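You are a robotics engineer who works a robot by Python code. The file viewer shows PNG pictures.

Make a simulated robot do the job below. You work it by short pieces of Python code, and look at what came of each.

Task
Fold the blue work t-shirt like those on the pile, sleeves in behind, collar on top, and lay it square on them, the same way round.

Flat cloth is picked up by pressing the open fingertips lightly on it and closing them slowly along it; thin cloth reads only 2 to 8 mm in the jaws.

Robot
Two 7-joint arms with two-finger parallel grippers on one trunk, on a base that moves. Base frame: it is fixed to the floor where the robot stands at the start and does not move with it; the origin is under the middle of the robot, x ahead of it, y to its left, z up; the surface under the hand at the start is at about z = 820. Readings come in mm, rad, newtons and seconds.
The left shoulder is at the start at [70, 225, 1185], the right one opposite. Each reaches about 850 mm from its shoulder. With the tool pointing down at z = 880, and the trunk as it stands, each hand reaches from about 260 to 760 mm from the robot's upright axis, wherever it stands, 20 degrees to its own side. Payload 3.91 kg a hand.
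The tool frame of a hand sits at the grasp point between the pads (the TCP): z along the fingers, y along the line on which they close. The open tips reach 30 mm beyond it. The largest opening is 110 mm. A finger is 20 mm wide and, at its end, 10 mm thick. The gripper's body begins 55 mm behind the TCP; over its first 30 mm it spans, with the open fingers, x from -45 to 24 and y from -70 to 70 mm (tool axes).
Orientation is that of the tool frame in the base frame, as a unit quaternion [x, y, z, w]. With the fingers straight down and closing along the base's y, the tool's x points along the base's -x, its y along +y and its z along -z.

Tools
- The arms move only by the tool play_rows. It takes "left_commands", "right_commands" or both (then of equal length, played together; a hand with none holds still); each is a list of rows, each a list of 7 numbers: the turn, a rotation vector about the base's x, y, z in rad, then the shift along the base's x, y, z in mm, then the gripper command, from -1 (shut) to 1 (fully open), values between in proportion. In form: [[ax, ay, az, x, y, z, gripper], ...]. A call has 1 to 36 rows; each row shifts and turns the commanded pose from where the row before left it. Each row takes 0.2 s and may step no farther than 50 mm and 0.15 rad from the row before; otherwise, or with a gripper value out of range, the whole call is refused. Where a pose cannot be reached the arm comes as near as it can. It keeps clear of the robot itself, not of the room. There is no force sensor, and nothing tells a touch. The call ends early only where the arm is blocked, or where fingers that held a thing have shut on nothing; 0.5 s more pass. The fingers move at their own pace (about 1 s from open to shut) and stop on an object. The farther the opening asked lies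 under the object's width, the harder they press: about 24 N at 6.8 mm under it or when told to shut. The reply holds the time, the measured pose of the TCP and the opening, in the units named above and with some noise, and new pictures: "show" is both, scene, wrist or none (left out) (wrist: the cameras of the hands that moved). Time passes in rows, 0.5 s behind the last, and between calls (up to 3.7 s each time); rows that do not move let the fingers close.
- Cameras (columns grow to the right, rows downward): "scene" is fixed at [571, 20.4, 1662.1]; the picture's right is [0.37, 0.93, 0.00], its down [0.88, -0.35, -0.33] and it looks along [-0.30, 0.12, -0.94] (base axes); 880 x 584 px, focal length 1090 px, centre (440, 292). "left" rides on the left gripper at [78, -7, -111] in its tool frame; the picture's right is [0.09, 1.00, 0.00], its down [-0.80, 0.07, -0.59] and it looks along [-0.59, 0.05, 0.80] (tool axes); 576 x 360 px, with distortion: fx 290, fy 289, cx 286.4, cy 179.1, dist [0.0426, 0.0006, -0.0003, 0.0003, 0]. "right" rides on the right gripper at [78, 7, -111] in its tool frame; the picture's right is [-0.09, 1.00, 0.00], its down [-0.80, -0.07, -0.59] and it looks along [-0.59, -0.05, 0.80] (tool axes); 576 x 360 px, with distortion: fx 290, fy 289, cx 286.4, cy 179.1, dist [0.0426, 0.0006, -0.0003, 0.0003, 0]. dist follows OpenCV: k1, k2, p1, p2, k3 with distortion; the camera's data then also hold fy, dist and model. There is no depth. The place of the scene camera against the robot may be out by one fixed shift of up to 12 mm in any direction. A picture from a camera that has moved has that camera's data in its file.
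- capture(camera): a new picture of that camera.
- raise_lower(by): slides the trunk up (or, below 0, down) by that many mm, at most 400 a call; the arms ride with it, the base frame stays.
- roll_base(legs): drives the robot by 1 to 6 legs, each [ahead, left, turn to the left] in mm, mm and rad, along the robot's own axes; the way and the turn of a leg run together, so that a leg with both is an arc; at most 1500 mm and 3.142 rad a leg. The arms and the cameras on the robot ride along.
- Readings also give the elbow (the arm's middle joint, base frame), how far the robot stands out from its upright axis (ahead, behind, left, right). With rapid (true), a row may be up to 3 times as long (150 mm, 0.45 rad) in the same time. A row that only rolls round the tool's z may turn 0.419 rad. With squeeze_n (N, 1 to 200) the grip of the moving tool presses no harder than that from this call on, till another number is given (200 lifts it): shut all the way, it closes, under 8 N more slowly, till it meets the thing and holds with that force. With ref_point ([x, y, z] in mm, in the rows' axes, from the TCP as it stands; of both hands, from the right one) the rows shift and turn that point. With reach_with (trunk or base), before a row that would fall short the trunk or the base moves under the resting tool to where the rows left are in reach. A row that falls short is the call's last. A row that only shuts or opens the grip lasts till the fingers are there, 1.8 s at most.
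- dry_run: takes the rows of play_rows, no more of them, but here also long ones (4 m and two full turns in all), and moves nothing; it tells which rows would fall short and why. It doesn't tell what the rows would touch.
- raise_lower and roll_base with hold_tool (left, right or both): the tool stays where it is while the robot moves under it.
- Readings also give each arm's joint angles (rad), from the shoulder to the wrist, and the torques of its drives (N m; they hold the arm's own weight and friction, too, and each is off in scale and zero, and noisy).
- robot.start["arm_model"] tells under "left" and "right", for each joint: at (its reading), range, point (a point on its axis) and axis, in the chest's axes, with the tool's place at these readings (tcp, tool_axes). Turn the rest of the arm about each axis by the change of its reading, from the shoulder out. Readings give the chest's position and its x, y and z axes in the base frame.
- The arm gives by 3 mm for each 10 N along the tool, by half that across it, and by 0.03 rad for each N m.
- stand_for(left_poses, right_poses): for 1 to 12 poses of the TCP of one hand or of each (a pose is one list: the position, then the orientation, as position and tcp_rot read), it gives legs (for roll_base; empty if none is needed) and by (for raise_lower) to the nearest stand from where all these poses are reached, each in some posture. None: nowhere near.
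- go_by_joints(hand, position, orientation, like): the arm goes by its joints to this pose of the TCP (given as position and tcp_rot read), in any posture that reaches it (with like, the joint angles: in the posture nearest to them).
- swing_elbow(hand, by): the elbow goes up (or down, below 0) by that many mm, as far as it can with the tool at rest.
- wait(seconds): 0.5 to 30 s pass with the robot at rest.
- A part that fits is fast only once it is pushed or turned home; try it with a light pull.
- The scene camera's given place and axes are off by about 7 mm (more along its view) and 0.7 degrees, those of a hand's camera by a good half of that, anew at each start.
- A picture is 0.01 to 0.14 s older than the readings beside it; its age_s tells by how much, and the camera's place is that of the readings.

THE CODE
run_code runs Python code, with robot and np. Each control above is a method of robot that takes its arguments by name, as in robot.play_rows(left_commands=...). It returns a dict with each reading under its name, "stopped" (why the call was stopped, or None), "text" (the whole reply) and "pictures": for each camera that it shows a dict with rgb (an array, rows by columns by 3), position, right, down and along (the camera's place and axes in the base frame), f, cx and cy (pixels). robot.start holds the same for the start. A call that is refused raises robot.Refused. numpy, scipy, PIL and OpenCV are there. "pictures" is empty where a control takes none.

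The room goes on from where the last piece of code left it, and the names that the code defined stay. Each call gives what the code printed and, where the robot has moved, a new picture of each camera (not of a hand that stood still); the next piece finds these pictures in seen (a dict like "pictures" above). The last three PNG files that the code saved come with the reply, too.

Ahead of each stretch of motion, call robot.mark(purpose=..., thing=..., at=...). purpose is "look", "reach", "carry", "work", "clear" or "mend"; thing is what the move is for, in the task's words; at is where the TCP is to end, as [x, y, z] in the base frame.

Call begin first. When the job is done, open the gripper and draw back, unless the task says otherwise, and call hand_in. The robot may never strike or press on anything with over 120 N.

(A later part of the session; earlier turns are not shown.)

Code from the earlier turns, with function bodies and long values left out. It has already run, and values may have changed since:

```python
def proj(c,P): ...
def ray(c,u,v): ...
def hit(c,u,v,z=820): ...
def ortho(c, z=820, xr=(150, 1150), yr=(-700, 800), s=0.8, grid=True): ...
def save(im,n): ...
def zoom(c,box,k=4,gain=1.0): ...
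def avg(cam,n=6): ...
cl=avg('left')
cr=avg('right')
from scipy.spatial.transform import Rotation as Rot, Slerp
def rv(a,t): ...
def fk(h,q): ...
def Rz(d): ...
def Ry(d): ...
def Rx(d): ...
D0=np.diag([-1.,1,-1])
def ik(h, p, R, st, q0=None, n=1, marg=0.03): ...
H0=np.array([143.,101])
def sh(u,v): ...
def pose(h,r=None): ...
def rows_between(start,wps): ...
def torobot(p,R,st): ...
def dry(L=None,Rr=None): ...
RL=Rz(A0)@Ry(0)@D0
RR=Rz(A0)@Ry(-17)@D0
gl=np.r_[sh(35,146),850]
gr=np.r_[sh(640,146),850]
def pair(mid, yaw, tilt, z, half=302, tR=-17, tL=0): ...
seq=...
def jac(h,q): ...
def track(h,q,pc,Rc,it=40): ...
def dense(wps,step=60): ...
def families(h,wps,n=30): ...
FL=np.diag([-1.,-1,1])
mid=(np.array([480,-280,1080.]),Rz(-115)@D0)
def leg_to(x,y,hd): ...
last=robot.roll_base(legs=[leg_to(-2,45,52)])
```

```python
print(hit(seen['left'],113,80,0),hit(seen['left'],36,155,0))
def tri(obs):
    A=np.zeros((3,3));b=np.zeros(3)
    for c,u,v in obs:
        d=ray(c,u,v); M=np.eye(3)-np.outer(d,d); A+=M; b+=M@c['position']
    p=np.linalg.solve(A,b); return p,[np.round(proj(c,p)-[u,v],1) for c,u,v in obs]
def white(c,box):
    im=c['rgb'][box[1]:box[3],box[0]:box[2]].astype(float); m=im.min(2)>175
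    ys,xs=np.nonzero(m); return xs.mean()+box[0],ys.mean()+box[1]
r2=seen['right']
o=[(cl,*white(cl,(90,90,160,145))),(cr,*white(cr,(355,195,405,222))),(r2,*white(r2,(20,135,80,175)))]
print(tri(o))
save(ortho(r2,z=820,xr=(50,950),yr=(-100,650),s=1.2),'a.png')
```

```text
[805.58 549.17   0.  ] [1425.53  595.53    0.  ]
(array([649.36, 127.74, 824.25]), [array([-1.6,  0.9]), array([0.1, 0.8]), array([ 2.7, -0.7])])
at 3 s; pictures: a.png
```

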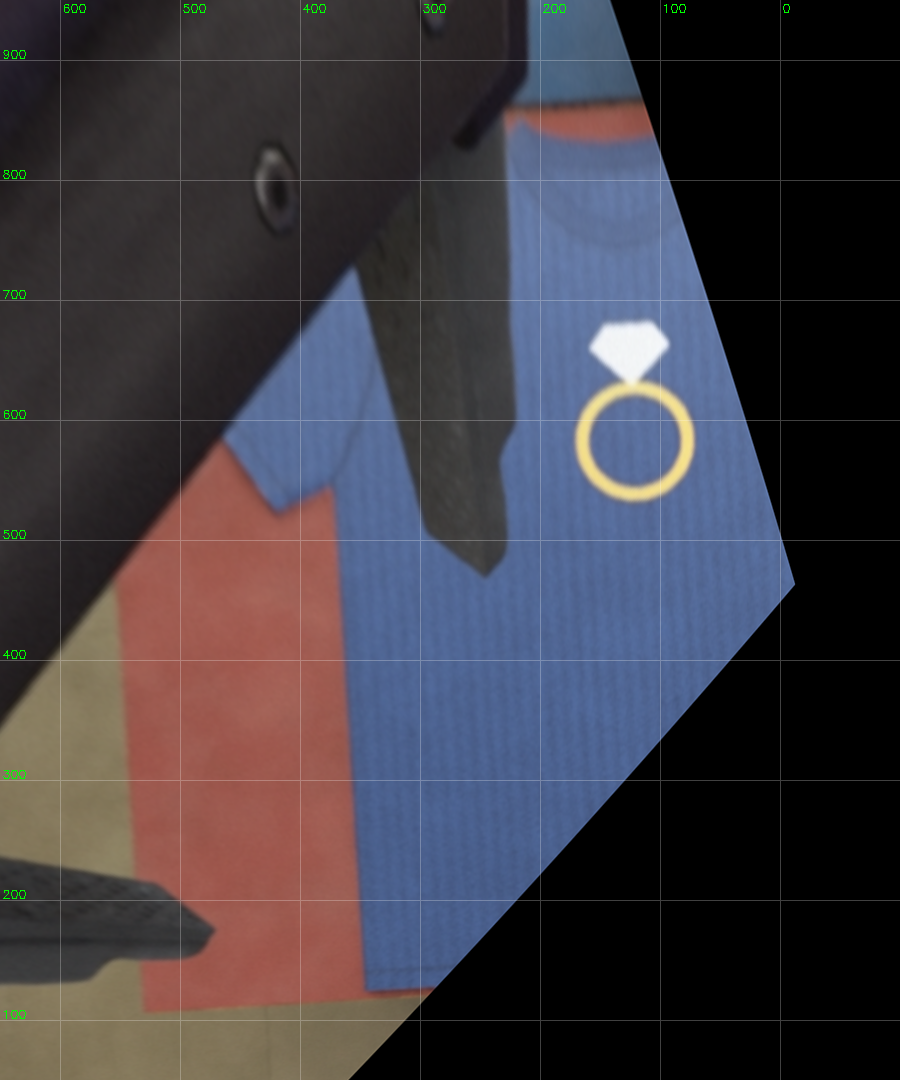

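```python
from scipy.interpolate import PchipInterpolator, CubicSpline
from scipy.spatial.transform import RotationSpline
cmd={h:[*pose(h),110.] for h in ('left','right')}
def sync(h=None):
    for k in ([h] if h else ('left','right')): cmd[k][0],cmd[k][1]=pose(k)
def curve(h,wps):
    W=[cmd[h]]+[[np.array(w[0],float),w[1],w[2] if len(w)>2 else None] for w in wps]
    for i in range(1,len(W)):
        if W[i][2] is None: W[i][2]=W[i-1][2]
    t=np.arange(len(W)); P=PchipInterpolator(t,np.array([w[0] for w in W])); s=Slerp(t,Rot.from_matrix([w[1] for w in W])); G=[w[2] for w in W]
    return lambda x:(P(x),s(x),np.interp(x,t,G)),len(W)-1
def plan(L=None,R=None,v=40,w=0.13,ease=True,gv=25):
    cs_={h:curve(h,x) for h,x in (('left',L),('right',R)) if x}
    n=list(cs_.values())[0][1]; assert all(c[1]==n for c in cs_.values())
    xs=np.linspace(0,n,200*n+1); cost=np.zeros(len(xs)-1)
    for f,_ in cs_.values():
        P,Q,G=f(xs); cost=np.maximum.reduce([cost,np.linalg.norm(np.diff(P,axis=0),axis=1)/v,(Q[1:]*Q[:-1].inv()).magnitude()/w,np.abs(np.diff(G))/gv])
    c=np.r_[0,np.cumsum(cost+1e-9)]; T=c[-1]
    N=int(np.ceil(T+(1 if ease and T>2 else 0))); wt=np.ones(N)
    if ease and T>2: wt[0]=wt[-1]=0.5
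    k=np.r_[0,np.cumsum(wt)]/wt.sum()*T; xk=np.interp(k,c,xs); xk[-1]=n
    out={}
    for h,(f,_) in cs_.items():
        P,Q,G=f(xk); out[h]=(np.c_[(Q[1:]*Q[:-1].inv()).as_rotvec(),np.diff(P,axis=0),np.clip(G[1:]/55-1,-1,1)].tolist(),[(P[i],Q[i].as_matrix(),G[i]) for i in range(1,len(P))])
    return out
def check(pl):
    # dry run, thinned to 36 rows
    kw={}
    for h,(rows,ps) in pl.items():
        idx=np.unique(np.linspace(0,len(ps)-1,min(36,len(ps))).round().astype(int))
        kw[h+'_commands']=rows_between(cmd[h][:2],[(ps[i][0],ps[i][1],float(np.clip(ps[i][2]/55-1,-1,1))) for i in idx])
    t=robot.dry_run(**kw)['text']; print(len(ps),'rows:',t); return 'every row' in t
def report():
    for h in ('left','right'):
        p,R=pose(h); print(h,p,'err',p-cmd[h][0],'rot %.3f'%Rot.from_matrix(R@cmd[h][1].T).magnitude(),'w',last[h+'_width'],'q',np.array(last[h+'_joint angles']),'tq',np.array(last[h+'_joint torques']))
    print('t',last['t'],'stopped',last['stopped'],'chest',last['chest position'],'base',last['robot x, y, heading'])
def play(pl,quiet=False,**kw):
    global last
    N=len(list(pl.values())[0][0])
    for a in range(0,N,36):
        last=robot.play_rows(**{h+'_commands':x[0][a:a+36] for h,x in pl.items()},**kw)
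        for h,x in pl.items(): cmd[h]=list(x[1][min(N,a+36)-1])
        if last['stopped'] or 'short' in last['text']: print(last['text']); report(); return False
    if not quiet: report()
    return True
def go(L=None,R=None,v=40,w=0.13,ease=True,gv=25,chk=True,quiet=False,**kw):
    pl=plan(L,R,v,w,ease,gv)
    if chk and not check(pl): raise RuntimeError('not in reach')
    return play(pl,quiet,**kw)
RRf=RR@FL
up=np.array([0,0,1.])
robot.mark(purpose='reach',thing='blue t-shirt, shoulder end of the left fold line',at=[float(v) for v in gr])
go(R=[([520,170,1080],Rz(-62)@Ry(-6)@D0,90),(gr+60*up-[15,0,0],RRf,66)],w=0.145)
```

```text
29 rows: right hand would fall short: row 14 (row 14: joint 3, 5 at its end (1 is at the shoulder); short by 5.0 mm and 0.035 rad; another posture of the arm reaches the last pose; with reach_with the robot looks for a place from which the rows are in reach)
Traceback (most recent call last):
  File "code12", line 54, in <module>
    go(R=[([520,170,1080],Rz(-62)@Ry(-6)@D0,90),(gr+60*up-[15,0,0],RRf,66)],w=0.145)
    ~~^^^^^^^^^^^^^^^^^^^^^^^^^^^^^^^^^^^^^^^^^^^^^^^^^^^^^^^^^^^^^^^^^^^^^^^^^^^^^^
  File "code12", line 49, in go
    if chk and not check(pl): raise RuntimeError('not in reach')
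                              ^^^^^^^^^^^^^^^^^^^^^^^^^^^^^^^^^^
RuntimeError: not in reach
at 3 s; pictures: scene
```

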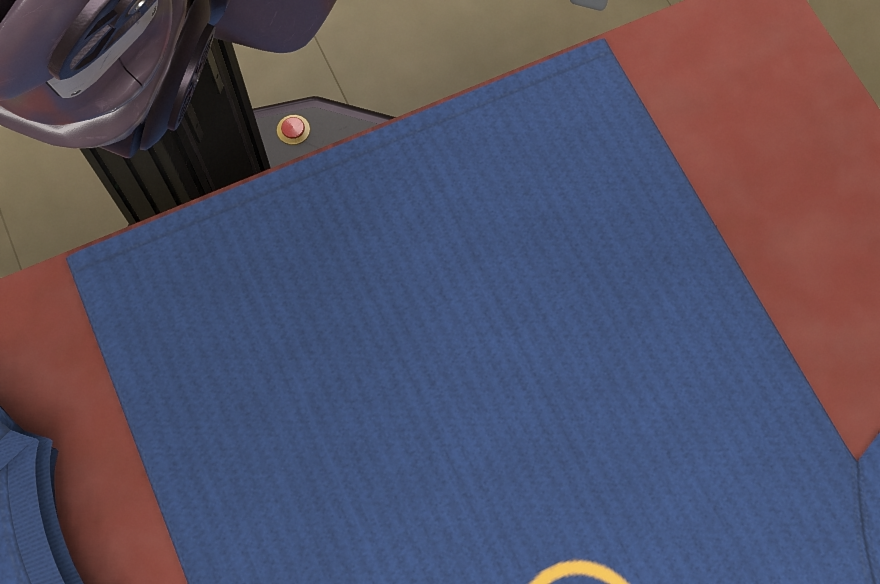

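```python
ok=go(R=[([520,230,1030],Rz(20)@Ry(-14)@Rz(-82)@D0,90),(gr+60*up-[15,0,0],RRf,66)],w=0.145)
def quat(R): return [float(x) for x in Rot.from_matrix(R).as_quat()]
if ok:
    robot.mark(purpose='reach',thing='blue t-shirt, hem end of the left fold line',at=[float(v) for v in gl])
    last=robot.go_by_joints(hand='left',position=[float(x) for x in gl+90*up],orientation=quat(RL),like=[2.1,0.15,-1.85,2.24,-1.1,0.2,2.8])
    sync('left'); report()
```

```text
29 rows: every row is in reach
left [  17.3  670.1 1134.5] err [ 0.2 -0.4  0.3] rot 0.000 w 110.0 q [-0.5   2.51  0.49  1.46 -1.42  0.81  2.  ] tq [13.17  5.94  5.85 -6.18  0.    0.28  0.1 ]
right [758.7 280.4 910.1] err [-0.31 -1.55  0.1 ] rot 0.006 w 67.1 q [ 1.77  0.66 -2.17  0.86 -1.16  0.16 -0.46] tq [20.8  -1.79  5.34 -3.28  0.3  -0.25 -0.03]
t 9.9 stopped None chest [2.2, 47.8, 1185.1] base [-1.6, 41.8, 0.913]
left [170.7 249.  940.3] err [0. 0. 0.] rot 0.000 w 110.0 q [ 2.04  0.13 -1.82  2.26 -1.13  0.24  2.83] tq [10.84  2.68  6.63 -2.6  -0.02  0.27  0.1 ]
right [759.2 280.2 909.8] err [ 0.19 -1.75 -0.2 ] rot 0.006 w 67.1 q [ 1.77  0.66 -2.17  0.85 -1.16  0.16 -0.46] tq [20.62 -1.41  5.03 -2.98  0.23 -0.23 -0.06]
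t 15.9 stopped None chest [3.4, 46.6, 1185.7] base [-1.6, 41.8, 0.913]
at 16 s; pictures: scene, right, left
```

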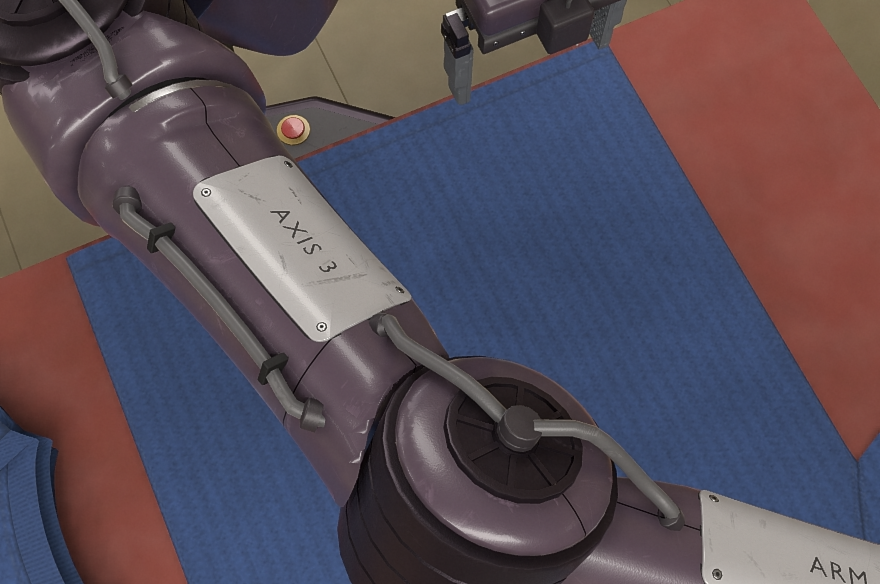

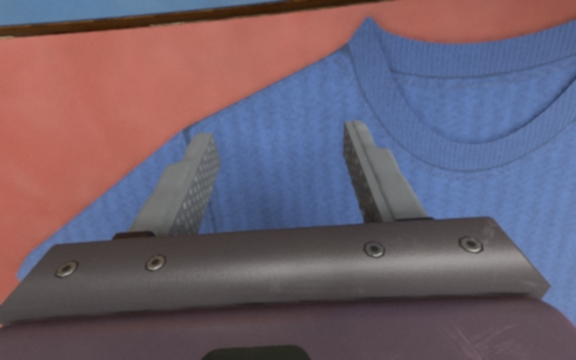

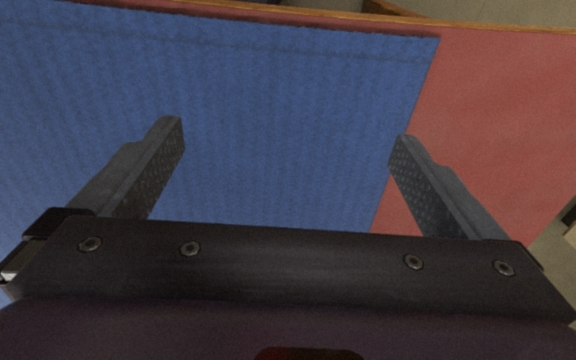

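```python
a,b=seen['left'],seen['right']
print('hem corner',tri([(a,439,37),(r2,373,34)]), hit(a,439,37,823))
print('collar tip',tri([(b,369,16),(cl,199.5,212.5)]),hit(b,369,16,823))
print('seam',tri([(b,186,128),(cl,267,190)]),hit(b,186,128,823))
save(ortho(a,z=823,xr=(80,400),yr=(50,480),s=2),'a.png')
save(ortho(b,z=823,xr=(600,900),yr=(50,480),s=2),'b.png')
```

```text
hem corner (array([122.42, 346.24, 826.11]), [array([-5.2,  2.6]), array([2.4, 0.3])]) [120.75 350.52 823.  ]
collar tip (array([833.95, 225.87, 828.73]), [array([1.1, 0.1]), array([0.4, 0. ])]) [834.89 225.26 823.  ]
seam (array([766.37, 353.77, 828.6 ]), [array([0.5, 0.1]), array([0.2, 0.1])]) [765.54 356.2  823.  ]
at 16 s; pictures: a.png, b.png
```

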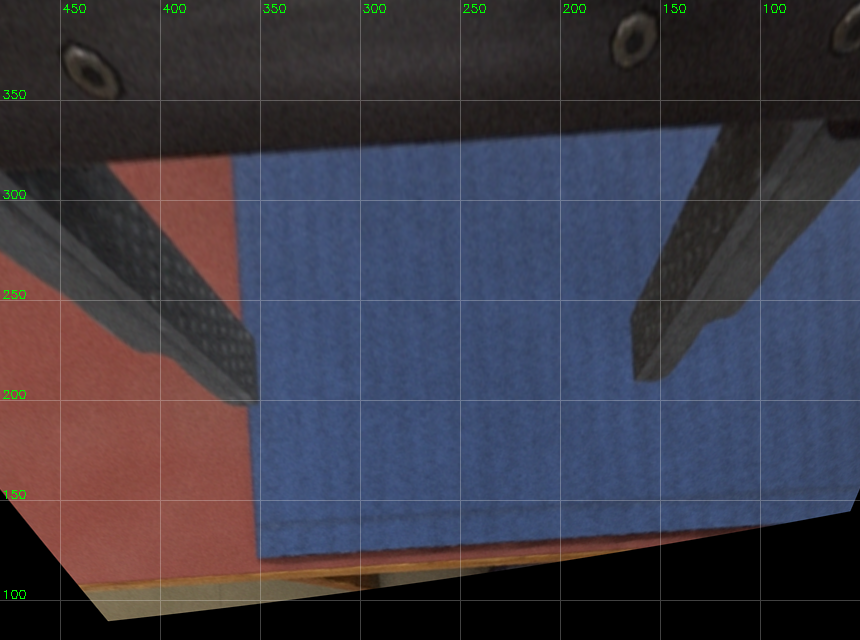

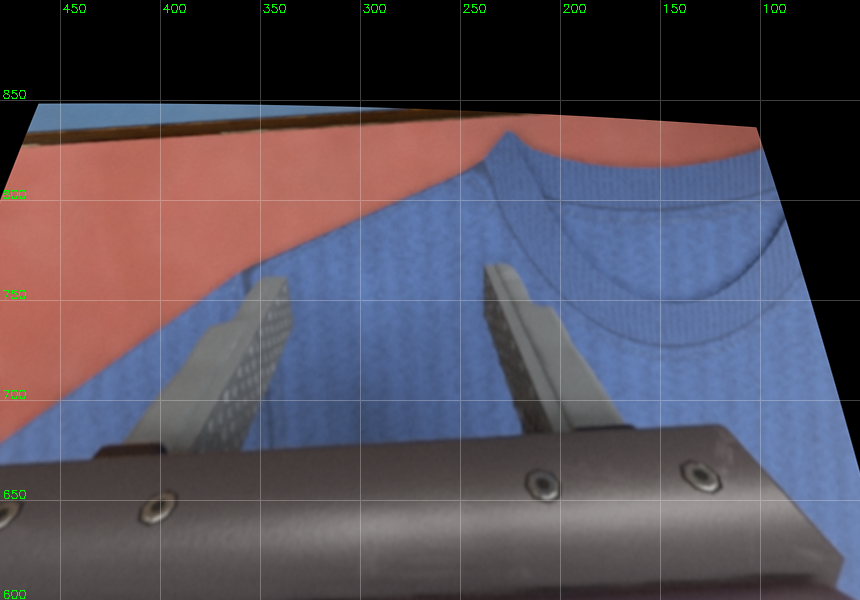

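```python
A0=3.6
RL=Rz(A0)@D0; RRf=Rz(A0)@Ry(-15)@D0@FL
gl=np.array([160,246.5,850.]); gr=np.array([760,286.5,850.6])
def force(h,r0,r1=None):
    r1=r1 or last
    _,_,J,_=jac(h,r1[h+'_joint angles']); C=np.array(r1['chest axes']).T
    dt=np.array(r1[h+'_joint torques'])-np.array(r0[h+'_joint torques'])
    return C@np.linalg.lstsq(-(J[:3].T/1000)[:5],dt[:5],rcond=None)[0]
robot.mark(purpose='reach',thing='blue t-shirt, both ends of the left fold line',at=[float(v) for v in gl])
go(L=[(gl+30*up,RL,66),(gl+10*up,RL,66)],R=[(gr+28*up,RRf,66),(gr+10*up,RRf,66)],v=22,gv=15)
rf=last
go(L=[(gl+3*up,RL)],R=[(gr+3*up,RRf)],v=3.6,chk=False)
print(force('left',rf),force('right',rf))
```

```text
6 rows: every row is in reach
left [159.4 245.5 859.7] err [-0.6 -1.  -0.3] rot 0.006 w 66.0 q [ 1.88  0.04 -2.02  2.21 -1.05  0.01  2.81] tq [11.21  1.95  6.56 -0.79  0.03  0.26  0.08]
right [760.7 285.3 860.2] err [ 0.7 -1.2 -0.4] rot 0.003 w 67.1 q [ 1.64  0.6  -2.17  0.72 -1.09  0.22 -0.49] tq [21.79 -0.09  4.37 -3.4   0.14 -0.29  0.01]
t 17.6 stopped None chest [3.6, 46.7, 1185.1] base [-1.6, 41.8, 0.913]
left [159.4 246.  853.2] err [-0.6 -0.5  0.2] rot 0.006 w 66.0 q [ 1.87  0.04 -2.03  2.2  -1.04 -0.01  2.8 ] tq [10.42  1.45  6.5  -0.84  0.06  0.31  0.11]
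right [760.  284.9 854. ] err [ 0.  -1.6  0.4] rot 0.005 w 66.0 q [ 1.63  0.59 -2.16  0.71 -1.08  0.22 -0.49] tq [20.42 -0.14  4.13 -3.07  0.1  -0.16 -0.02]
t 19.6 stopped None chest [3.3, 46.7, 1185.1] base [-1.6, 41.8, 0.913]
[-0.5   1.1   2.68] [-0.21 -0.24  2.5 ]
at 20 s; pictures: scene, right, left
```

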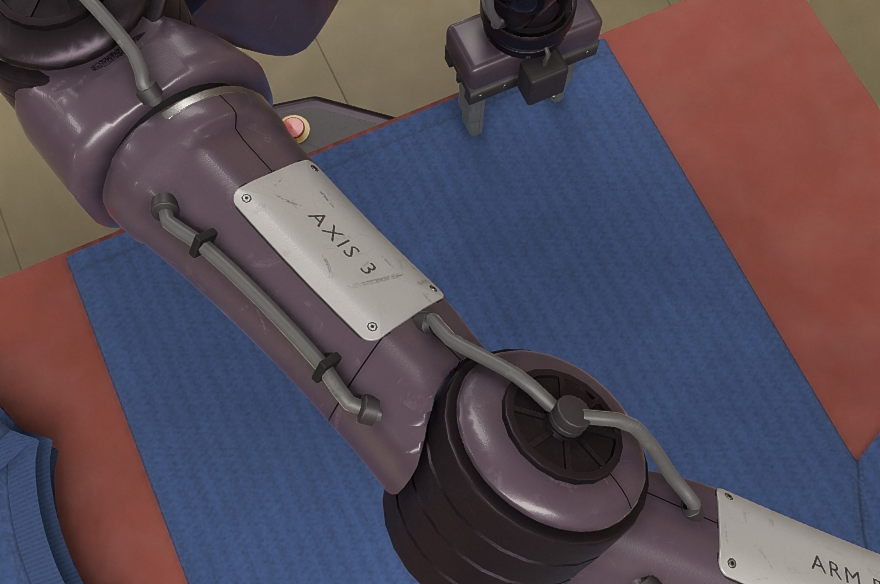

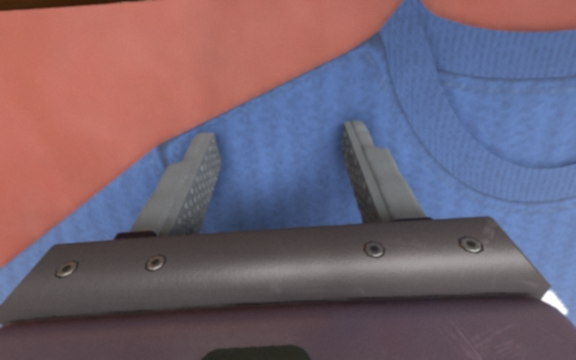

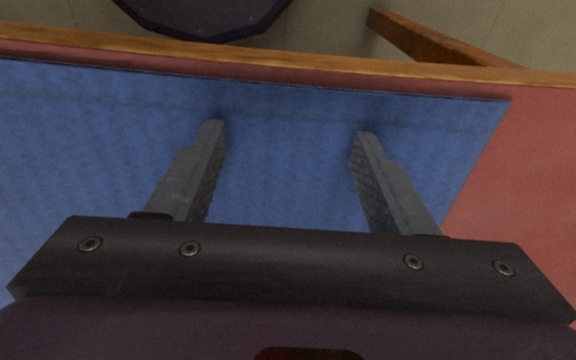

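```python
go(L=[(gl+0.8*up,RL)],R=[(gr+0.8*up,RRf)],v=3,chk=False)
print(force('left',rf),force('right',rf))
```

```text
left [159.4 245.9 852.4] err [-0.6 -0.6  1.6] rot 0.005 w 66.0 q [ 1.86  0.04 -2.03  2.2  -1.04 -0.01  2.8 ] tq [ 9.23  0.21  5.17 -0.68  0.35  0.34  0.03]
right [760.1 285.2 853.6] err [ 0.1 -1.3  2.2] rot 0.003 w 66.0 q [ 1.62  0.59 -2.16  0.7  -1.08  0.23 -0.49] tq [18.47 -1.4   3.66 -2.84  0.36  0.21 -0.04]
t 19.9 stopped None chest [2.9, 46.4, 1185.2] base [-1.6, 41.8, 0.913]
[-0.7   2.2   9.62] [-1.68 -2.57  7.35]
at 20 s; pictures: scene
```

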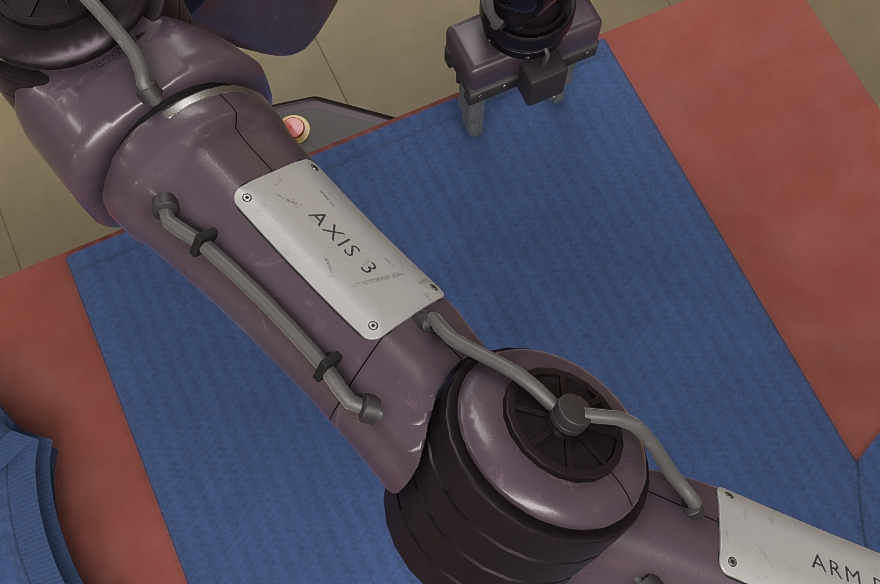

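```python
robot.mark(purpose='work',thing='blue t-shirt: pinch the left fold line',at=[float(v) for v in gl])
go(L=[(gl+1.2*up,RL,0)],R=[(gr+1.2*up,RRf,0)],gv=6.7,ease=False,chk=False)
print(force('left',rf),force('right',rf))
```

```text
left [159.9 245.8 852.6] err [-0.1 -0.7  1.4] rot 0.007 w 6.5 q [ 1.86  0.04 -2.03  2.19 -1.04 -0.01  2.79] tq [10.15  1.25  5.47 -1.1  -0.17  0.21  0.12]
right [759.4 285.1 853.6] err [-0.6 -1.4  1.8] rot 0.002 w 6.8 q [ 1.62  0.59 -2.16  0.71 -1.08  0.22 -0.48] tq [18.34 -0.56  3.58 -2.93  0.42 -0.13 -0.04]
t 29.9 stopped None chest [2.3, 46.0, 1185.1] base [-1.6, 41.8, 0.913]
[-0.78  0.15  6.31] [-2.4  -1.95  7.55]
at 30 s; pictures: scene, right, left
```

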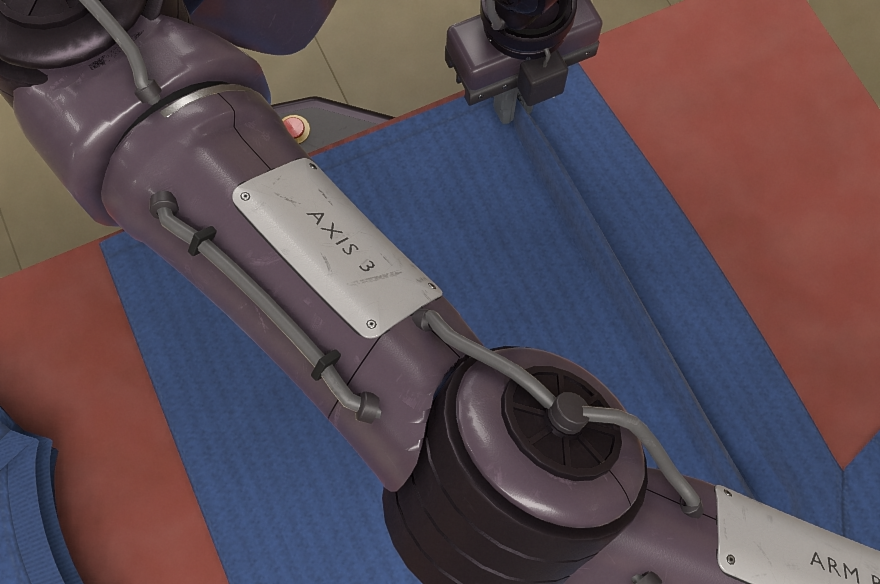

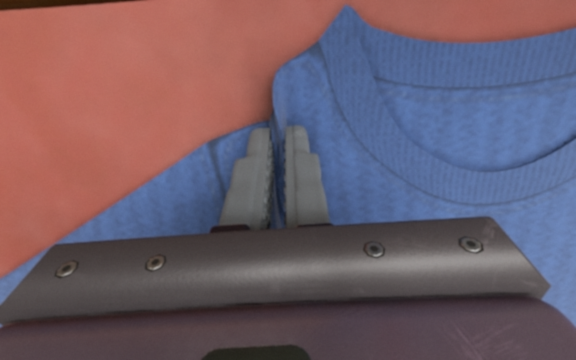

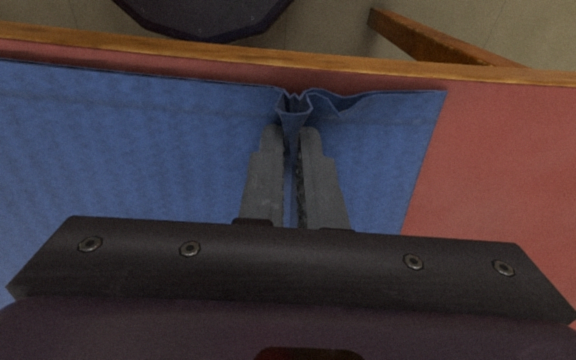

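```python
robot.mark(purpose='work',thing='blue t-shirt: lift it by the left fold line so that the left side and sleeve hang behind',at=[160,246,1040])
last=robot.raise_lower(by=190)
for h in cmd: cmd[h][0]=cmd[h][0]+190*up
report()
```

```text
left [ 160.4  246.2 1039.6] err [ 0.4 -0.3 -1.6] rot 0.008 w 5.7 q [ 1.86  0.04 -2.04  2.2  -1.04 -0.01  2.8 ] tq [11.32  1.79  6.85 -0.43 -0.18  0.43  0.14]
right [ 759.8  285.6 1040.3] err [-0.2 -0.9 -1.5] rot 0.005 w 6.5 q [ 1.62  0.59 -2.16  0.71 -1.08  0.21 -0.48] tq [21.91 -0.03  4.3  -3.35  0.25 -0.42  0.01]
t 32.8 stopped None chest [4.7, 47.4, 1373.9] base [-1.6, 41.8, 0.913]
at 33 s; pictures: scene, right, left
```

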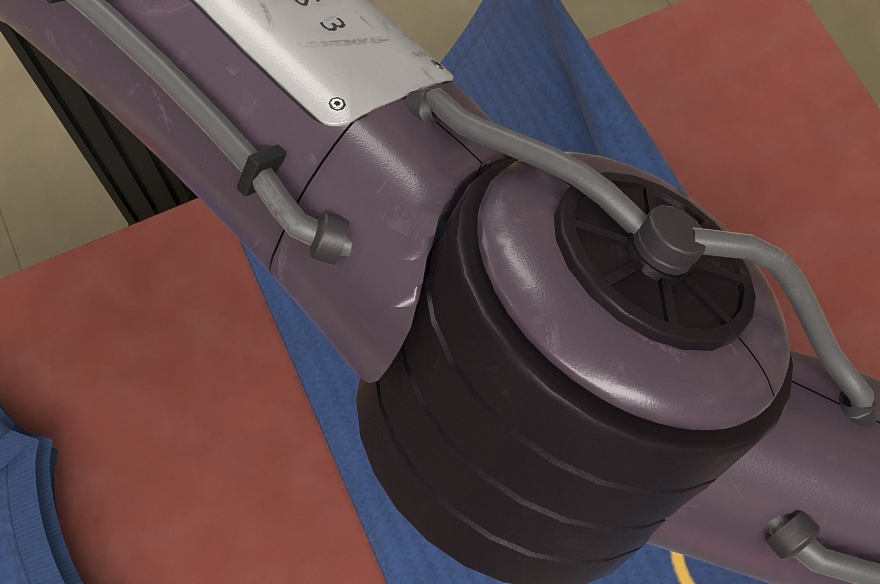

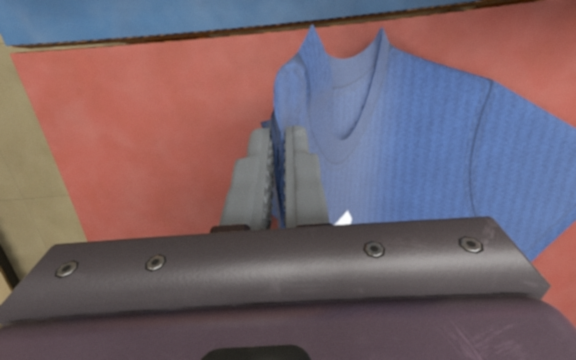

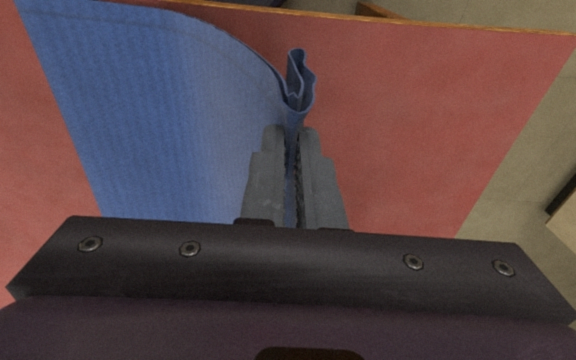

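```python
c=avg('left',4); save(zoom(c,(200,20,380,170),6,1.6),'a.png')
c=avg('right',4); save(zoom(c,(220,10,420,180),5,1.4),'b.png')
def base_st(): 
    b=last['robot x, y, heading']; return b[0],b[1],np.degrees(b[2])
def toworld(m):
    x,y,hd=base_st(); return (Rz(hd)@[m[0],m[1],0])[:2]+[x,y]
HALF=np.linalg.norm((gr-gl)[:2])/2+1; print(HALF)
def pr(mid,yaw,tilt,z,tR=-15,tL=0,half=None):
    a,b=pair(mid,yaw,tilt,z,half or HALF,tR,tL); return a,(b[0],b[1]@FL)
hd=base_st()[2]; m0=(cmd['left'][0]+cmd['right'][0])[:2]/2
s2=[pr(m0+[-8,12],A0-5,6,1140),pr(toworld([470,-170]),A0-14,18,1270),pr(toworld([490,-130]),A0-22,32,1385)]
for s in s2: print(s[0][0],s[1][0])
pl=plan([s[0] for s in s2],[s[1] for s in s2],v=30); check(pl)
```

```text
301.66592756745814
[ 150.42  285.87 1140.  ] [ 753.58  271.13 1140.  ]
[ 123.56  364.25 1270.  ] [ 716.98  255.34 1270.  ]
[ 114.6  445.3 1385. ] [ 687.09  254.86 1385.  ]
15 rows: every row is in reach
at 33 s; pictures: scene, a.png, b.png
```

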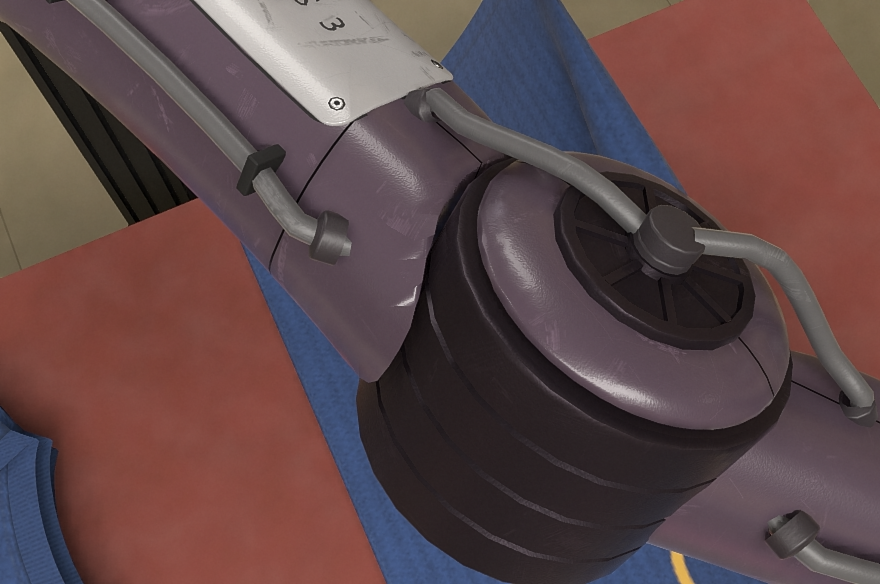

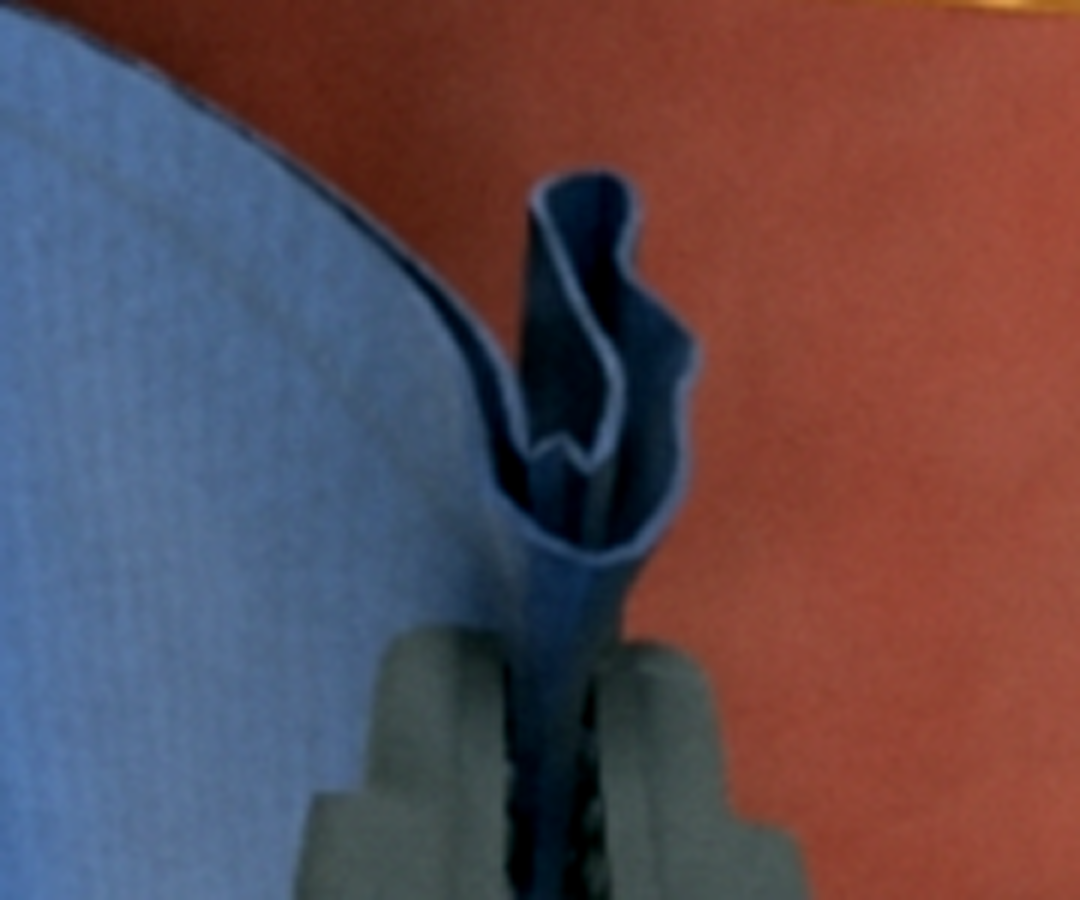

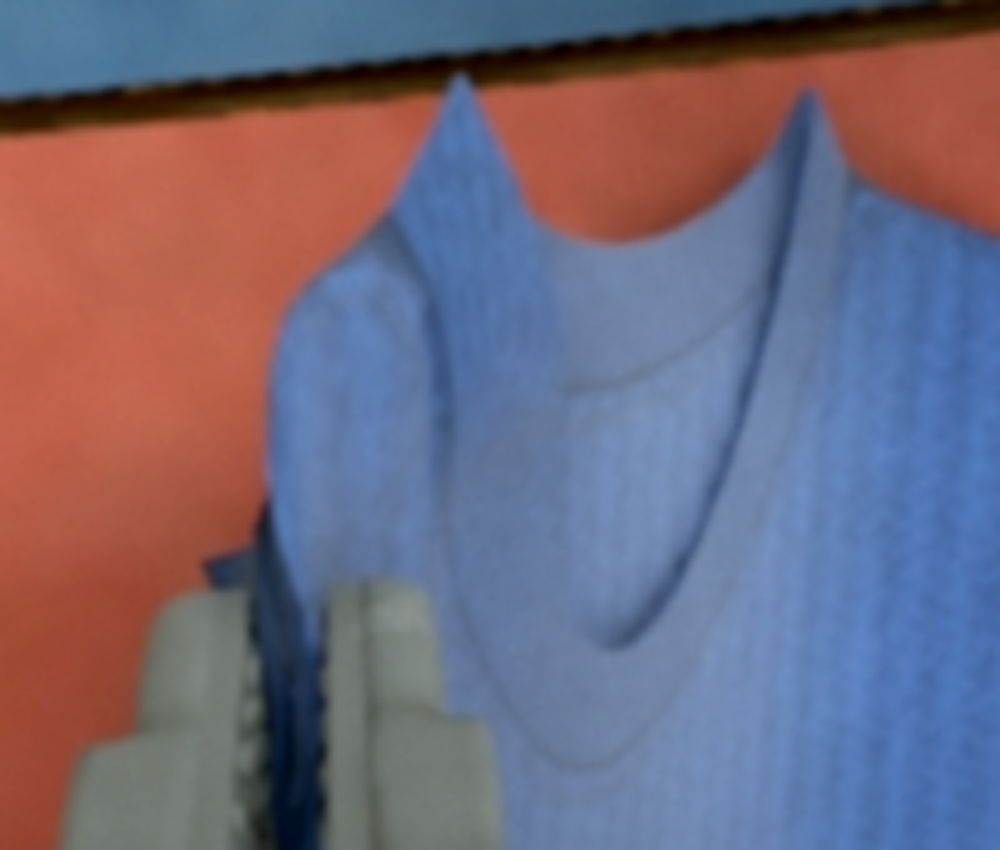

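```python
s2=[pr(m0+[-10,12],A0-6,8,1150),pr(toworld([485,-150]),A0-20,28,1280)]
robot.mark(purpose='work',thing='blue t-shirt: lift it and swing it lengthwise along the table',at=[float(v) for v in s2[-1][0][0]])
go([s[0] for s in s2],[s[1] for s in s2],v=30); print(last['left_elbow'],last['right_elbow'])
```

```text
12 rows: every row is in reach
left [ 122.9  418.7 1279.1] err [-1.33 -0.37 -0.9 ] rot 0.007 w 5.7 q [ 2.65  0.51 -1.95  2.42 -1.31  0.35  2.15] tq [ 8.21  0.19  4.53 -6.04 -0.91  0.01  0.02]
right [ 702.   247.3 1280.4] err [-1.01 -1.42  0.4 ] rot 0.003 w 6.5 q [ 2.15  1.18 -1.89  1.55 -1.32 -0.05  0.05] tq [14.42 -6.94  9.04 -2.06  1.04 -0.42 -0.05]
t 37.0 stopped None chest [3.1, 46.4, 1374.9] base [-1.6, 41.8, 0.913]
[-158.0, 423.0, 1610.0] [503.0, -112.0, 1442.0]
at 37 s; pictures: scene, right, left
```

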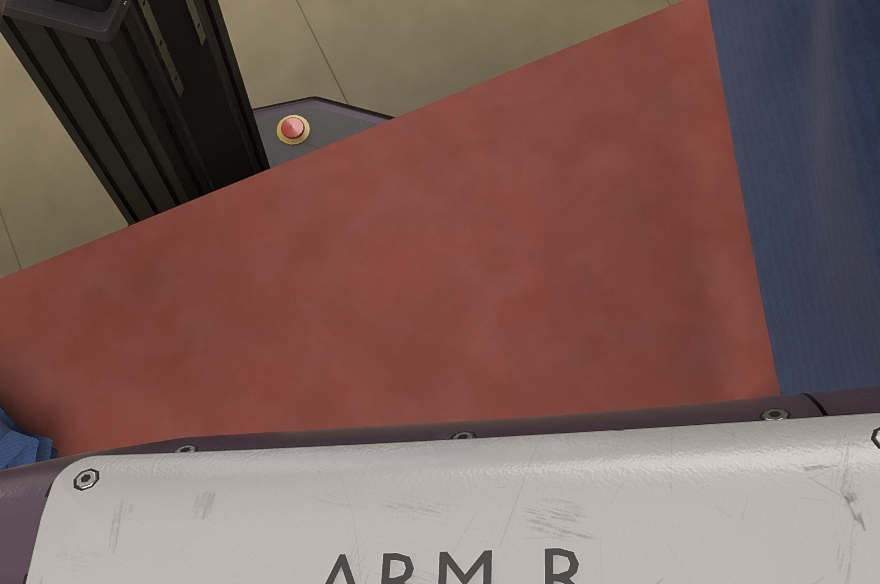

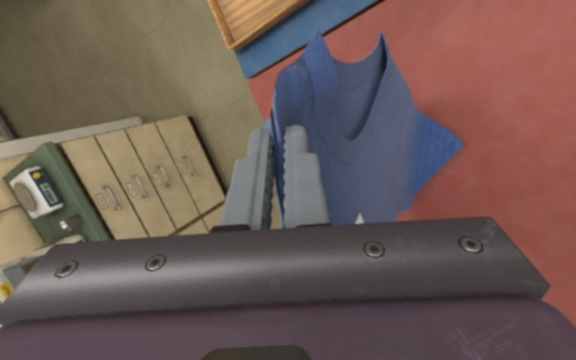

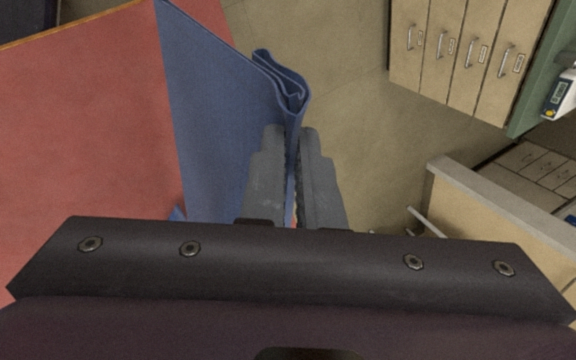

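```python
robot.mark(purpose='carry',thing='blue t-shirt: swing it lengthwise along the table',at=[604,-216,1280])
last=robot.roll_base(legs=[leg_to(-15,178,3.3)]); sync(); report()
```

```text
left [ 348.7  333.6 1279.2] err [0. 0. 0.] rot 0.000 w 5.7 q [ 2.65  0.51 -1.95  2.42 -1.31  0.35  2.15] tq [ 8.    0.21  4.78 -5.64 -0.76 -0.1   0.1 ]
right [ 601.  -215.2 1280.6] err [0. 0. 0.] rot 0.000 w 6.5 q [ 2.15  1.18 -1.89  1.55 -1.31 -0.05  0.05] tq [14.06 -6.75  8.71 -1.78  0.91 -0.49  0.  ]
t 40.2 stopped None chest [-10.4, 178.4, 1374.8] base [-15.3, 180.9, 0.066]
at 41 s; pictures: scene, right, left
```

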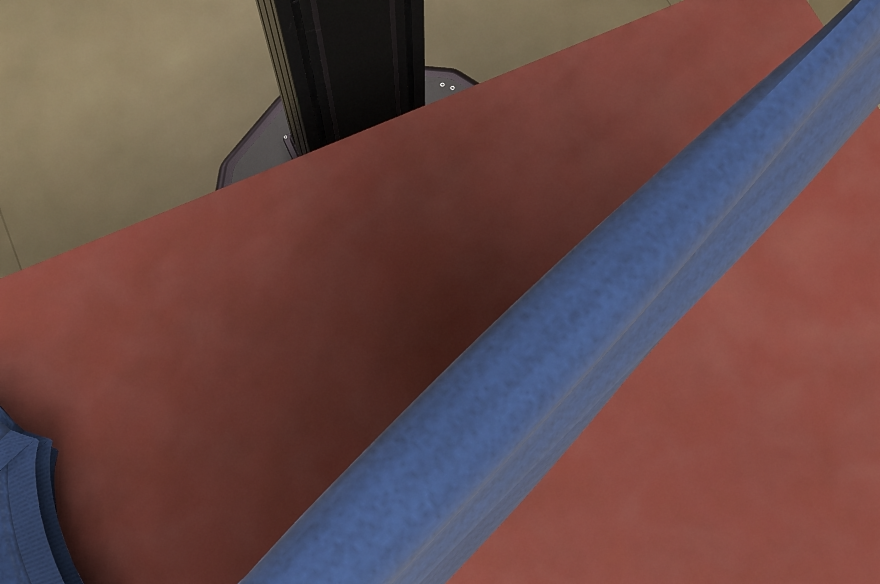

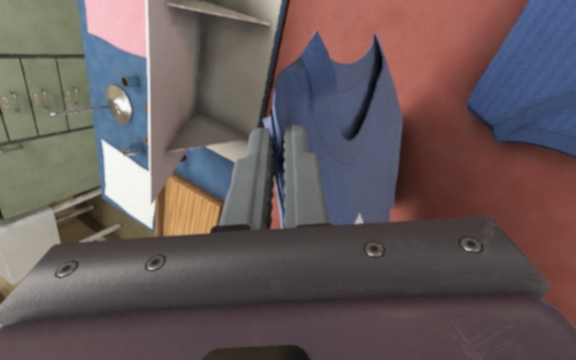

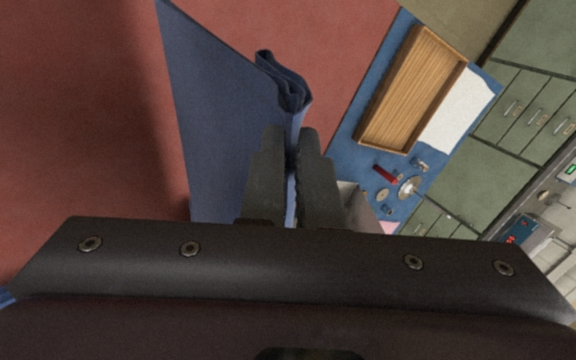

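```python
AT=3.3; eu=np.array([np.cos(np.radians(AT)),np.sin(np.radians(AT))]); ev=np.array([-eu[1],eu[0]])
def tf(p): d=np.asarray(p)[:2]-H0; return np.array([d@eu,d@ev])
VM=91
s3=[pr(sh(470,30),AT-80,42,1345),pr(sh(610,VM),AT-90,55,1385)]
s4=[pr(sh(550,VM),AT-90,55,1340),pr(sh(400,VM),AT-90,52,1190),pr(sh(240,VM),AT-90,48,1020),pr(sh(130,VM),AT-90,45,900),pr(sh(85,VM),AT-90,45,862)]
check(plan([s[0] for s in s3+s4],[s[1] for s in s3+s4],v=30))
robot.mark(purpose='carry',thing='blue t-shirt: hang it over the far side, ready to lay it face down',at=[float(v) for v in s3[-1][1][0]])
go([s[0] for s in s3],[s[1] for s in s3],v=28)
```

```text
41 rows: every row is in reach
17 rows: every row is in reach
left [ 730.5  527.3 1384.5] err [ 1.11 -0.83 -0.5 ] rot 0.005 w 5.7 q [ 2.22  0.67 -2.15  1.21 -0.75  0.01  0.62] tq [18.41 -2.86  8.01 -5.16  1.35 -0.51  0.1 ]
right [ 765.8  -75.  1383.1] err [ 1.68 -0.8  -1.9 ] rot 0.005 w 6.2 q [ 2.05  0.61 -1.84  1.14 -1.06 -0.37  0.58] tq [21.19 -1.4   7.37 -2.52  1.14 -0.81  0.01]
t 46.4 stopped None chest [-7.8, 180.2, 1374.7] base [-15.3, 181.0, 0.066]
at 47 s; pictures: scene, right, left
```

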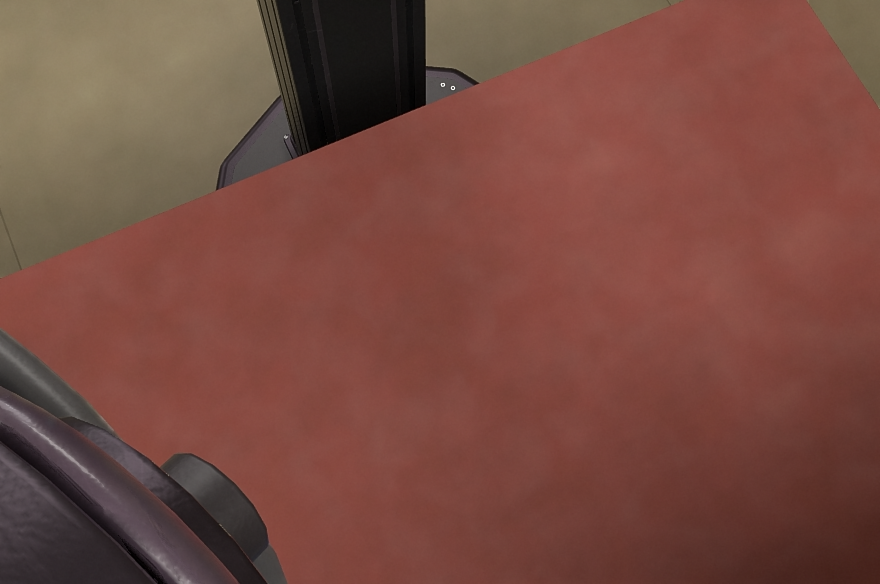

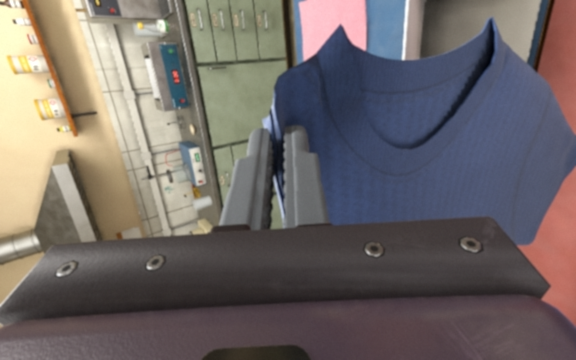

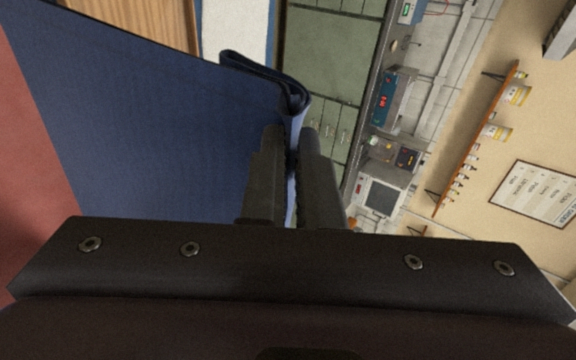

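```python
robot.mark(purpose='work',thing='blue t-shirt: lay it face down with the first side folded onto its back',at=[float(v) for v in s4[-1][0][0]])
go([s[0] for s in s4[:3]],[s[1] for s in s4[:3]],v=28)
```

```text
20 rows: every row is in reach
left [ 360.3  506.  1019.5] err [ 0.3  -0.83 -0.5 ] rot 0.004 w 5.7 q [ 1.15  1.6  -2.12  2.33  0.32 -0.7  -0.23] tq [4.62 4.5  5.98 3.31 1.45 0.19 0.12]
right [ 394.9  -96.6 1019. ] err [ 0.17 -1.1  -1.  ] rot 0.004 w 6.2 q [ 1.46  1.29 -2.59  2.33  0.79 -1.15 -0.41] tq [ 7.92  1.44  4.3   4.41  1.27 -0.07 -0.09]
t 51.9 stopped None chest [-12.6, 180.1, 1373.4] base [-15.3, 181.0, 0.066]
at 52 s; pictures: scene, right, left
```

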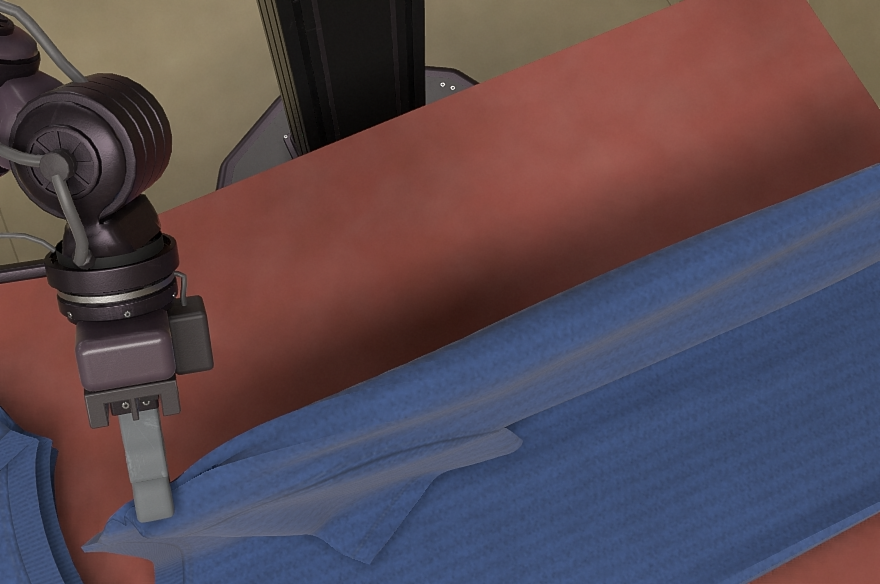

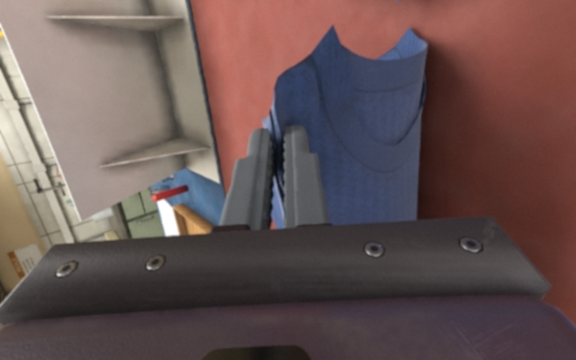

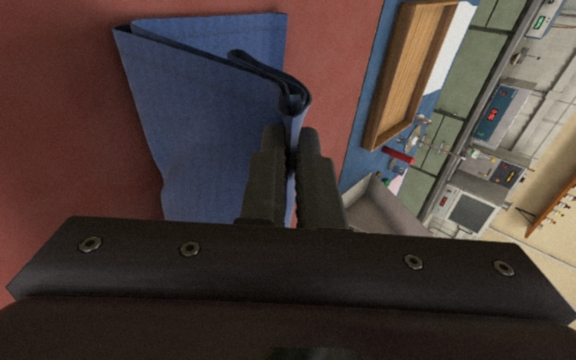

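```python
c=seen['scene']
print(tf(hit(c,752,583,825)),tf(hit(c,879,513,825)), tf(hit(seen['left'],287,14,825)),tf(hit(seen['left'],132,21,828)))
print(tf(hit(c,879,108,821)),tf(hit(c,808,2,821)),tf(hit(c,680,1,821)),tf(hit(c,163,216,821)))
```

```text
[464.67 131.18] [460.41 244.73] [456.21 419.41] [269.53 419.78]
[164.41 433.75] [ 46.21 433.57] [ -3.02 329.53] [  -0.35 -165.08]
at 52 s; pictures: none, as the robot has not moved
```

```python
s5=[pr(sh(150,VM),AT-90,46,935),pr(sh(92,VM),AT-90,44,880),pr(sh(68,VM),AT-90,44,862)]
go([s[0] for s in s5],[s[1] for s in s5],v=24)
```

```text
11 rows: every row is in reach
left [188.5 496.3 861.7] err [ 0.22 -0.63 -0.3 ] rot 0.005 w 5.7 q [ 0.37  1.21 -2.15  1.95  1.14 -0.51 -0.51] tq [0.84 8.93 0.73 3.8  1.11 0.39 0.05]
right [ 223.5 -105.7  860.8] err [ 0.49 -0.3  -1.2 ] rot 0.005 w 6.2 q [ 0.12  1.02 -1.9   1.9   1.46 -0.76 -0.84] tq [ 1.27  7.91 -0.14  5.01  1.06  0.21 -0.09]
t 55.9 stopped None chest [-13.7, 180.2, 1375.6] base [-15.3, 181.0, 0.066]
at 56 s; pictures: scene, right, left
```

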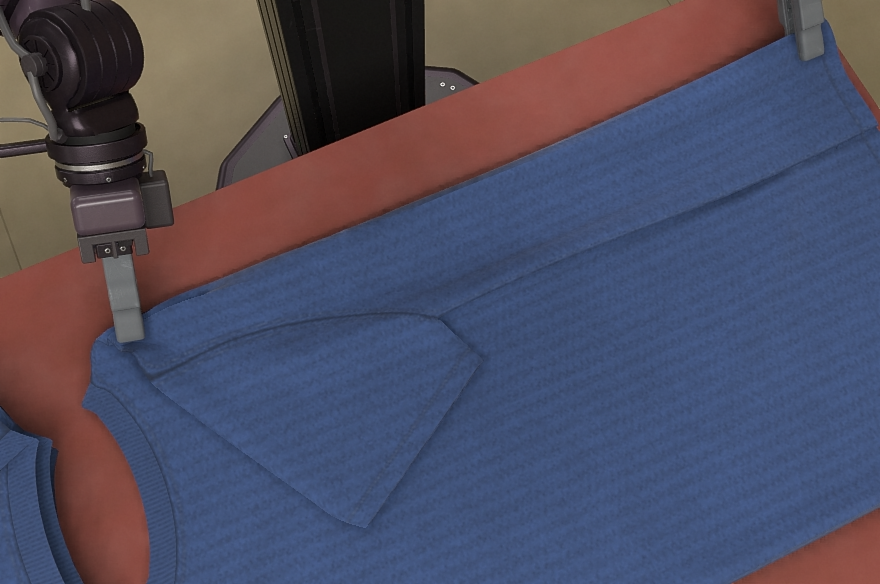

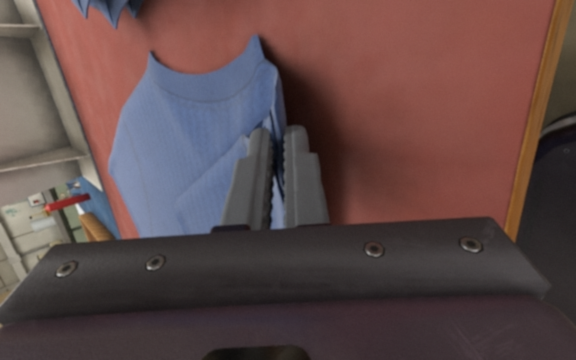

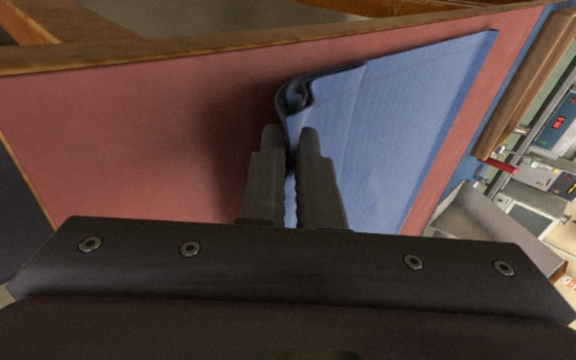

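```python
def ori(h,tilt=0,lean=0,yaw=0):
    # closing along the table's depth; tilt>0: fingers point away from the robot; lean>0: fingers point to the left
    R=Rz(AT-90+yaw)@Rx(tilt)@Ry(lean)@D0
    return R if h=='left' else R@FL
def P(u,v,z): return np.r_[sh(u,v),z]
pl_,pr_=cmd['left'][0].copy(),cmd['right'][0].copy(); Rl_,Rr_=cmd['left'][1],cmd['right'][1]
bk=np.r_[-eu,0]
Lw=[(pl_+3*up,Rl_,22),(pl_+28*bk+28*up,Rl_,24),(pl_+25*bk+90*up,ori('left',35),36),(P(250,392,1060),ori('left',15),44),(P(425,392,1110),ori('left'),44)]
Rw=[(pr_+3*up,Rr_,22),(pr_+28*bk+28*up,ori('right',40,-13),24),(pr_+25*bk+90*up,ori('right',32,-10),36),(P(300,-150,1060),ori('right',15,-4),44),(P(540,-95,1110),ori('right'),44)]
check(plan(Lw,Rw,v=35))
```

```text
21 rows: right hand would fall short: row 6, 7, 8, 9 (row 6: joint 4 at its end (1 is at the shoulder); short by 8.0 mm and 0.017 rad; another posture of the arm reaches the last pose; with reach_with the robot looks for a place from which the rows are in reach)
at 56 s; pictures: scene
```

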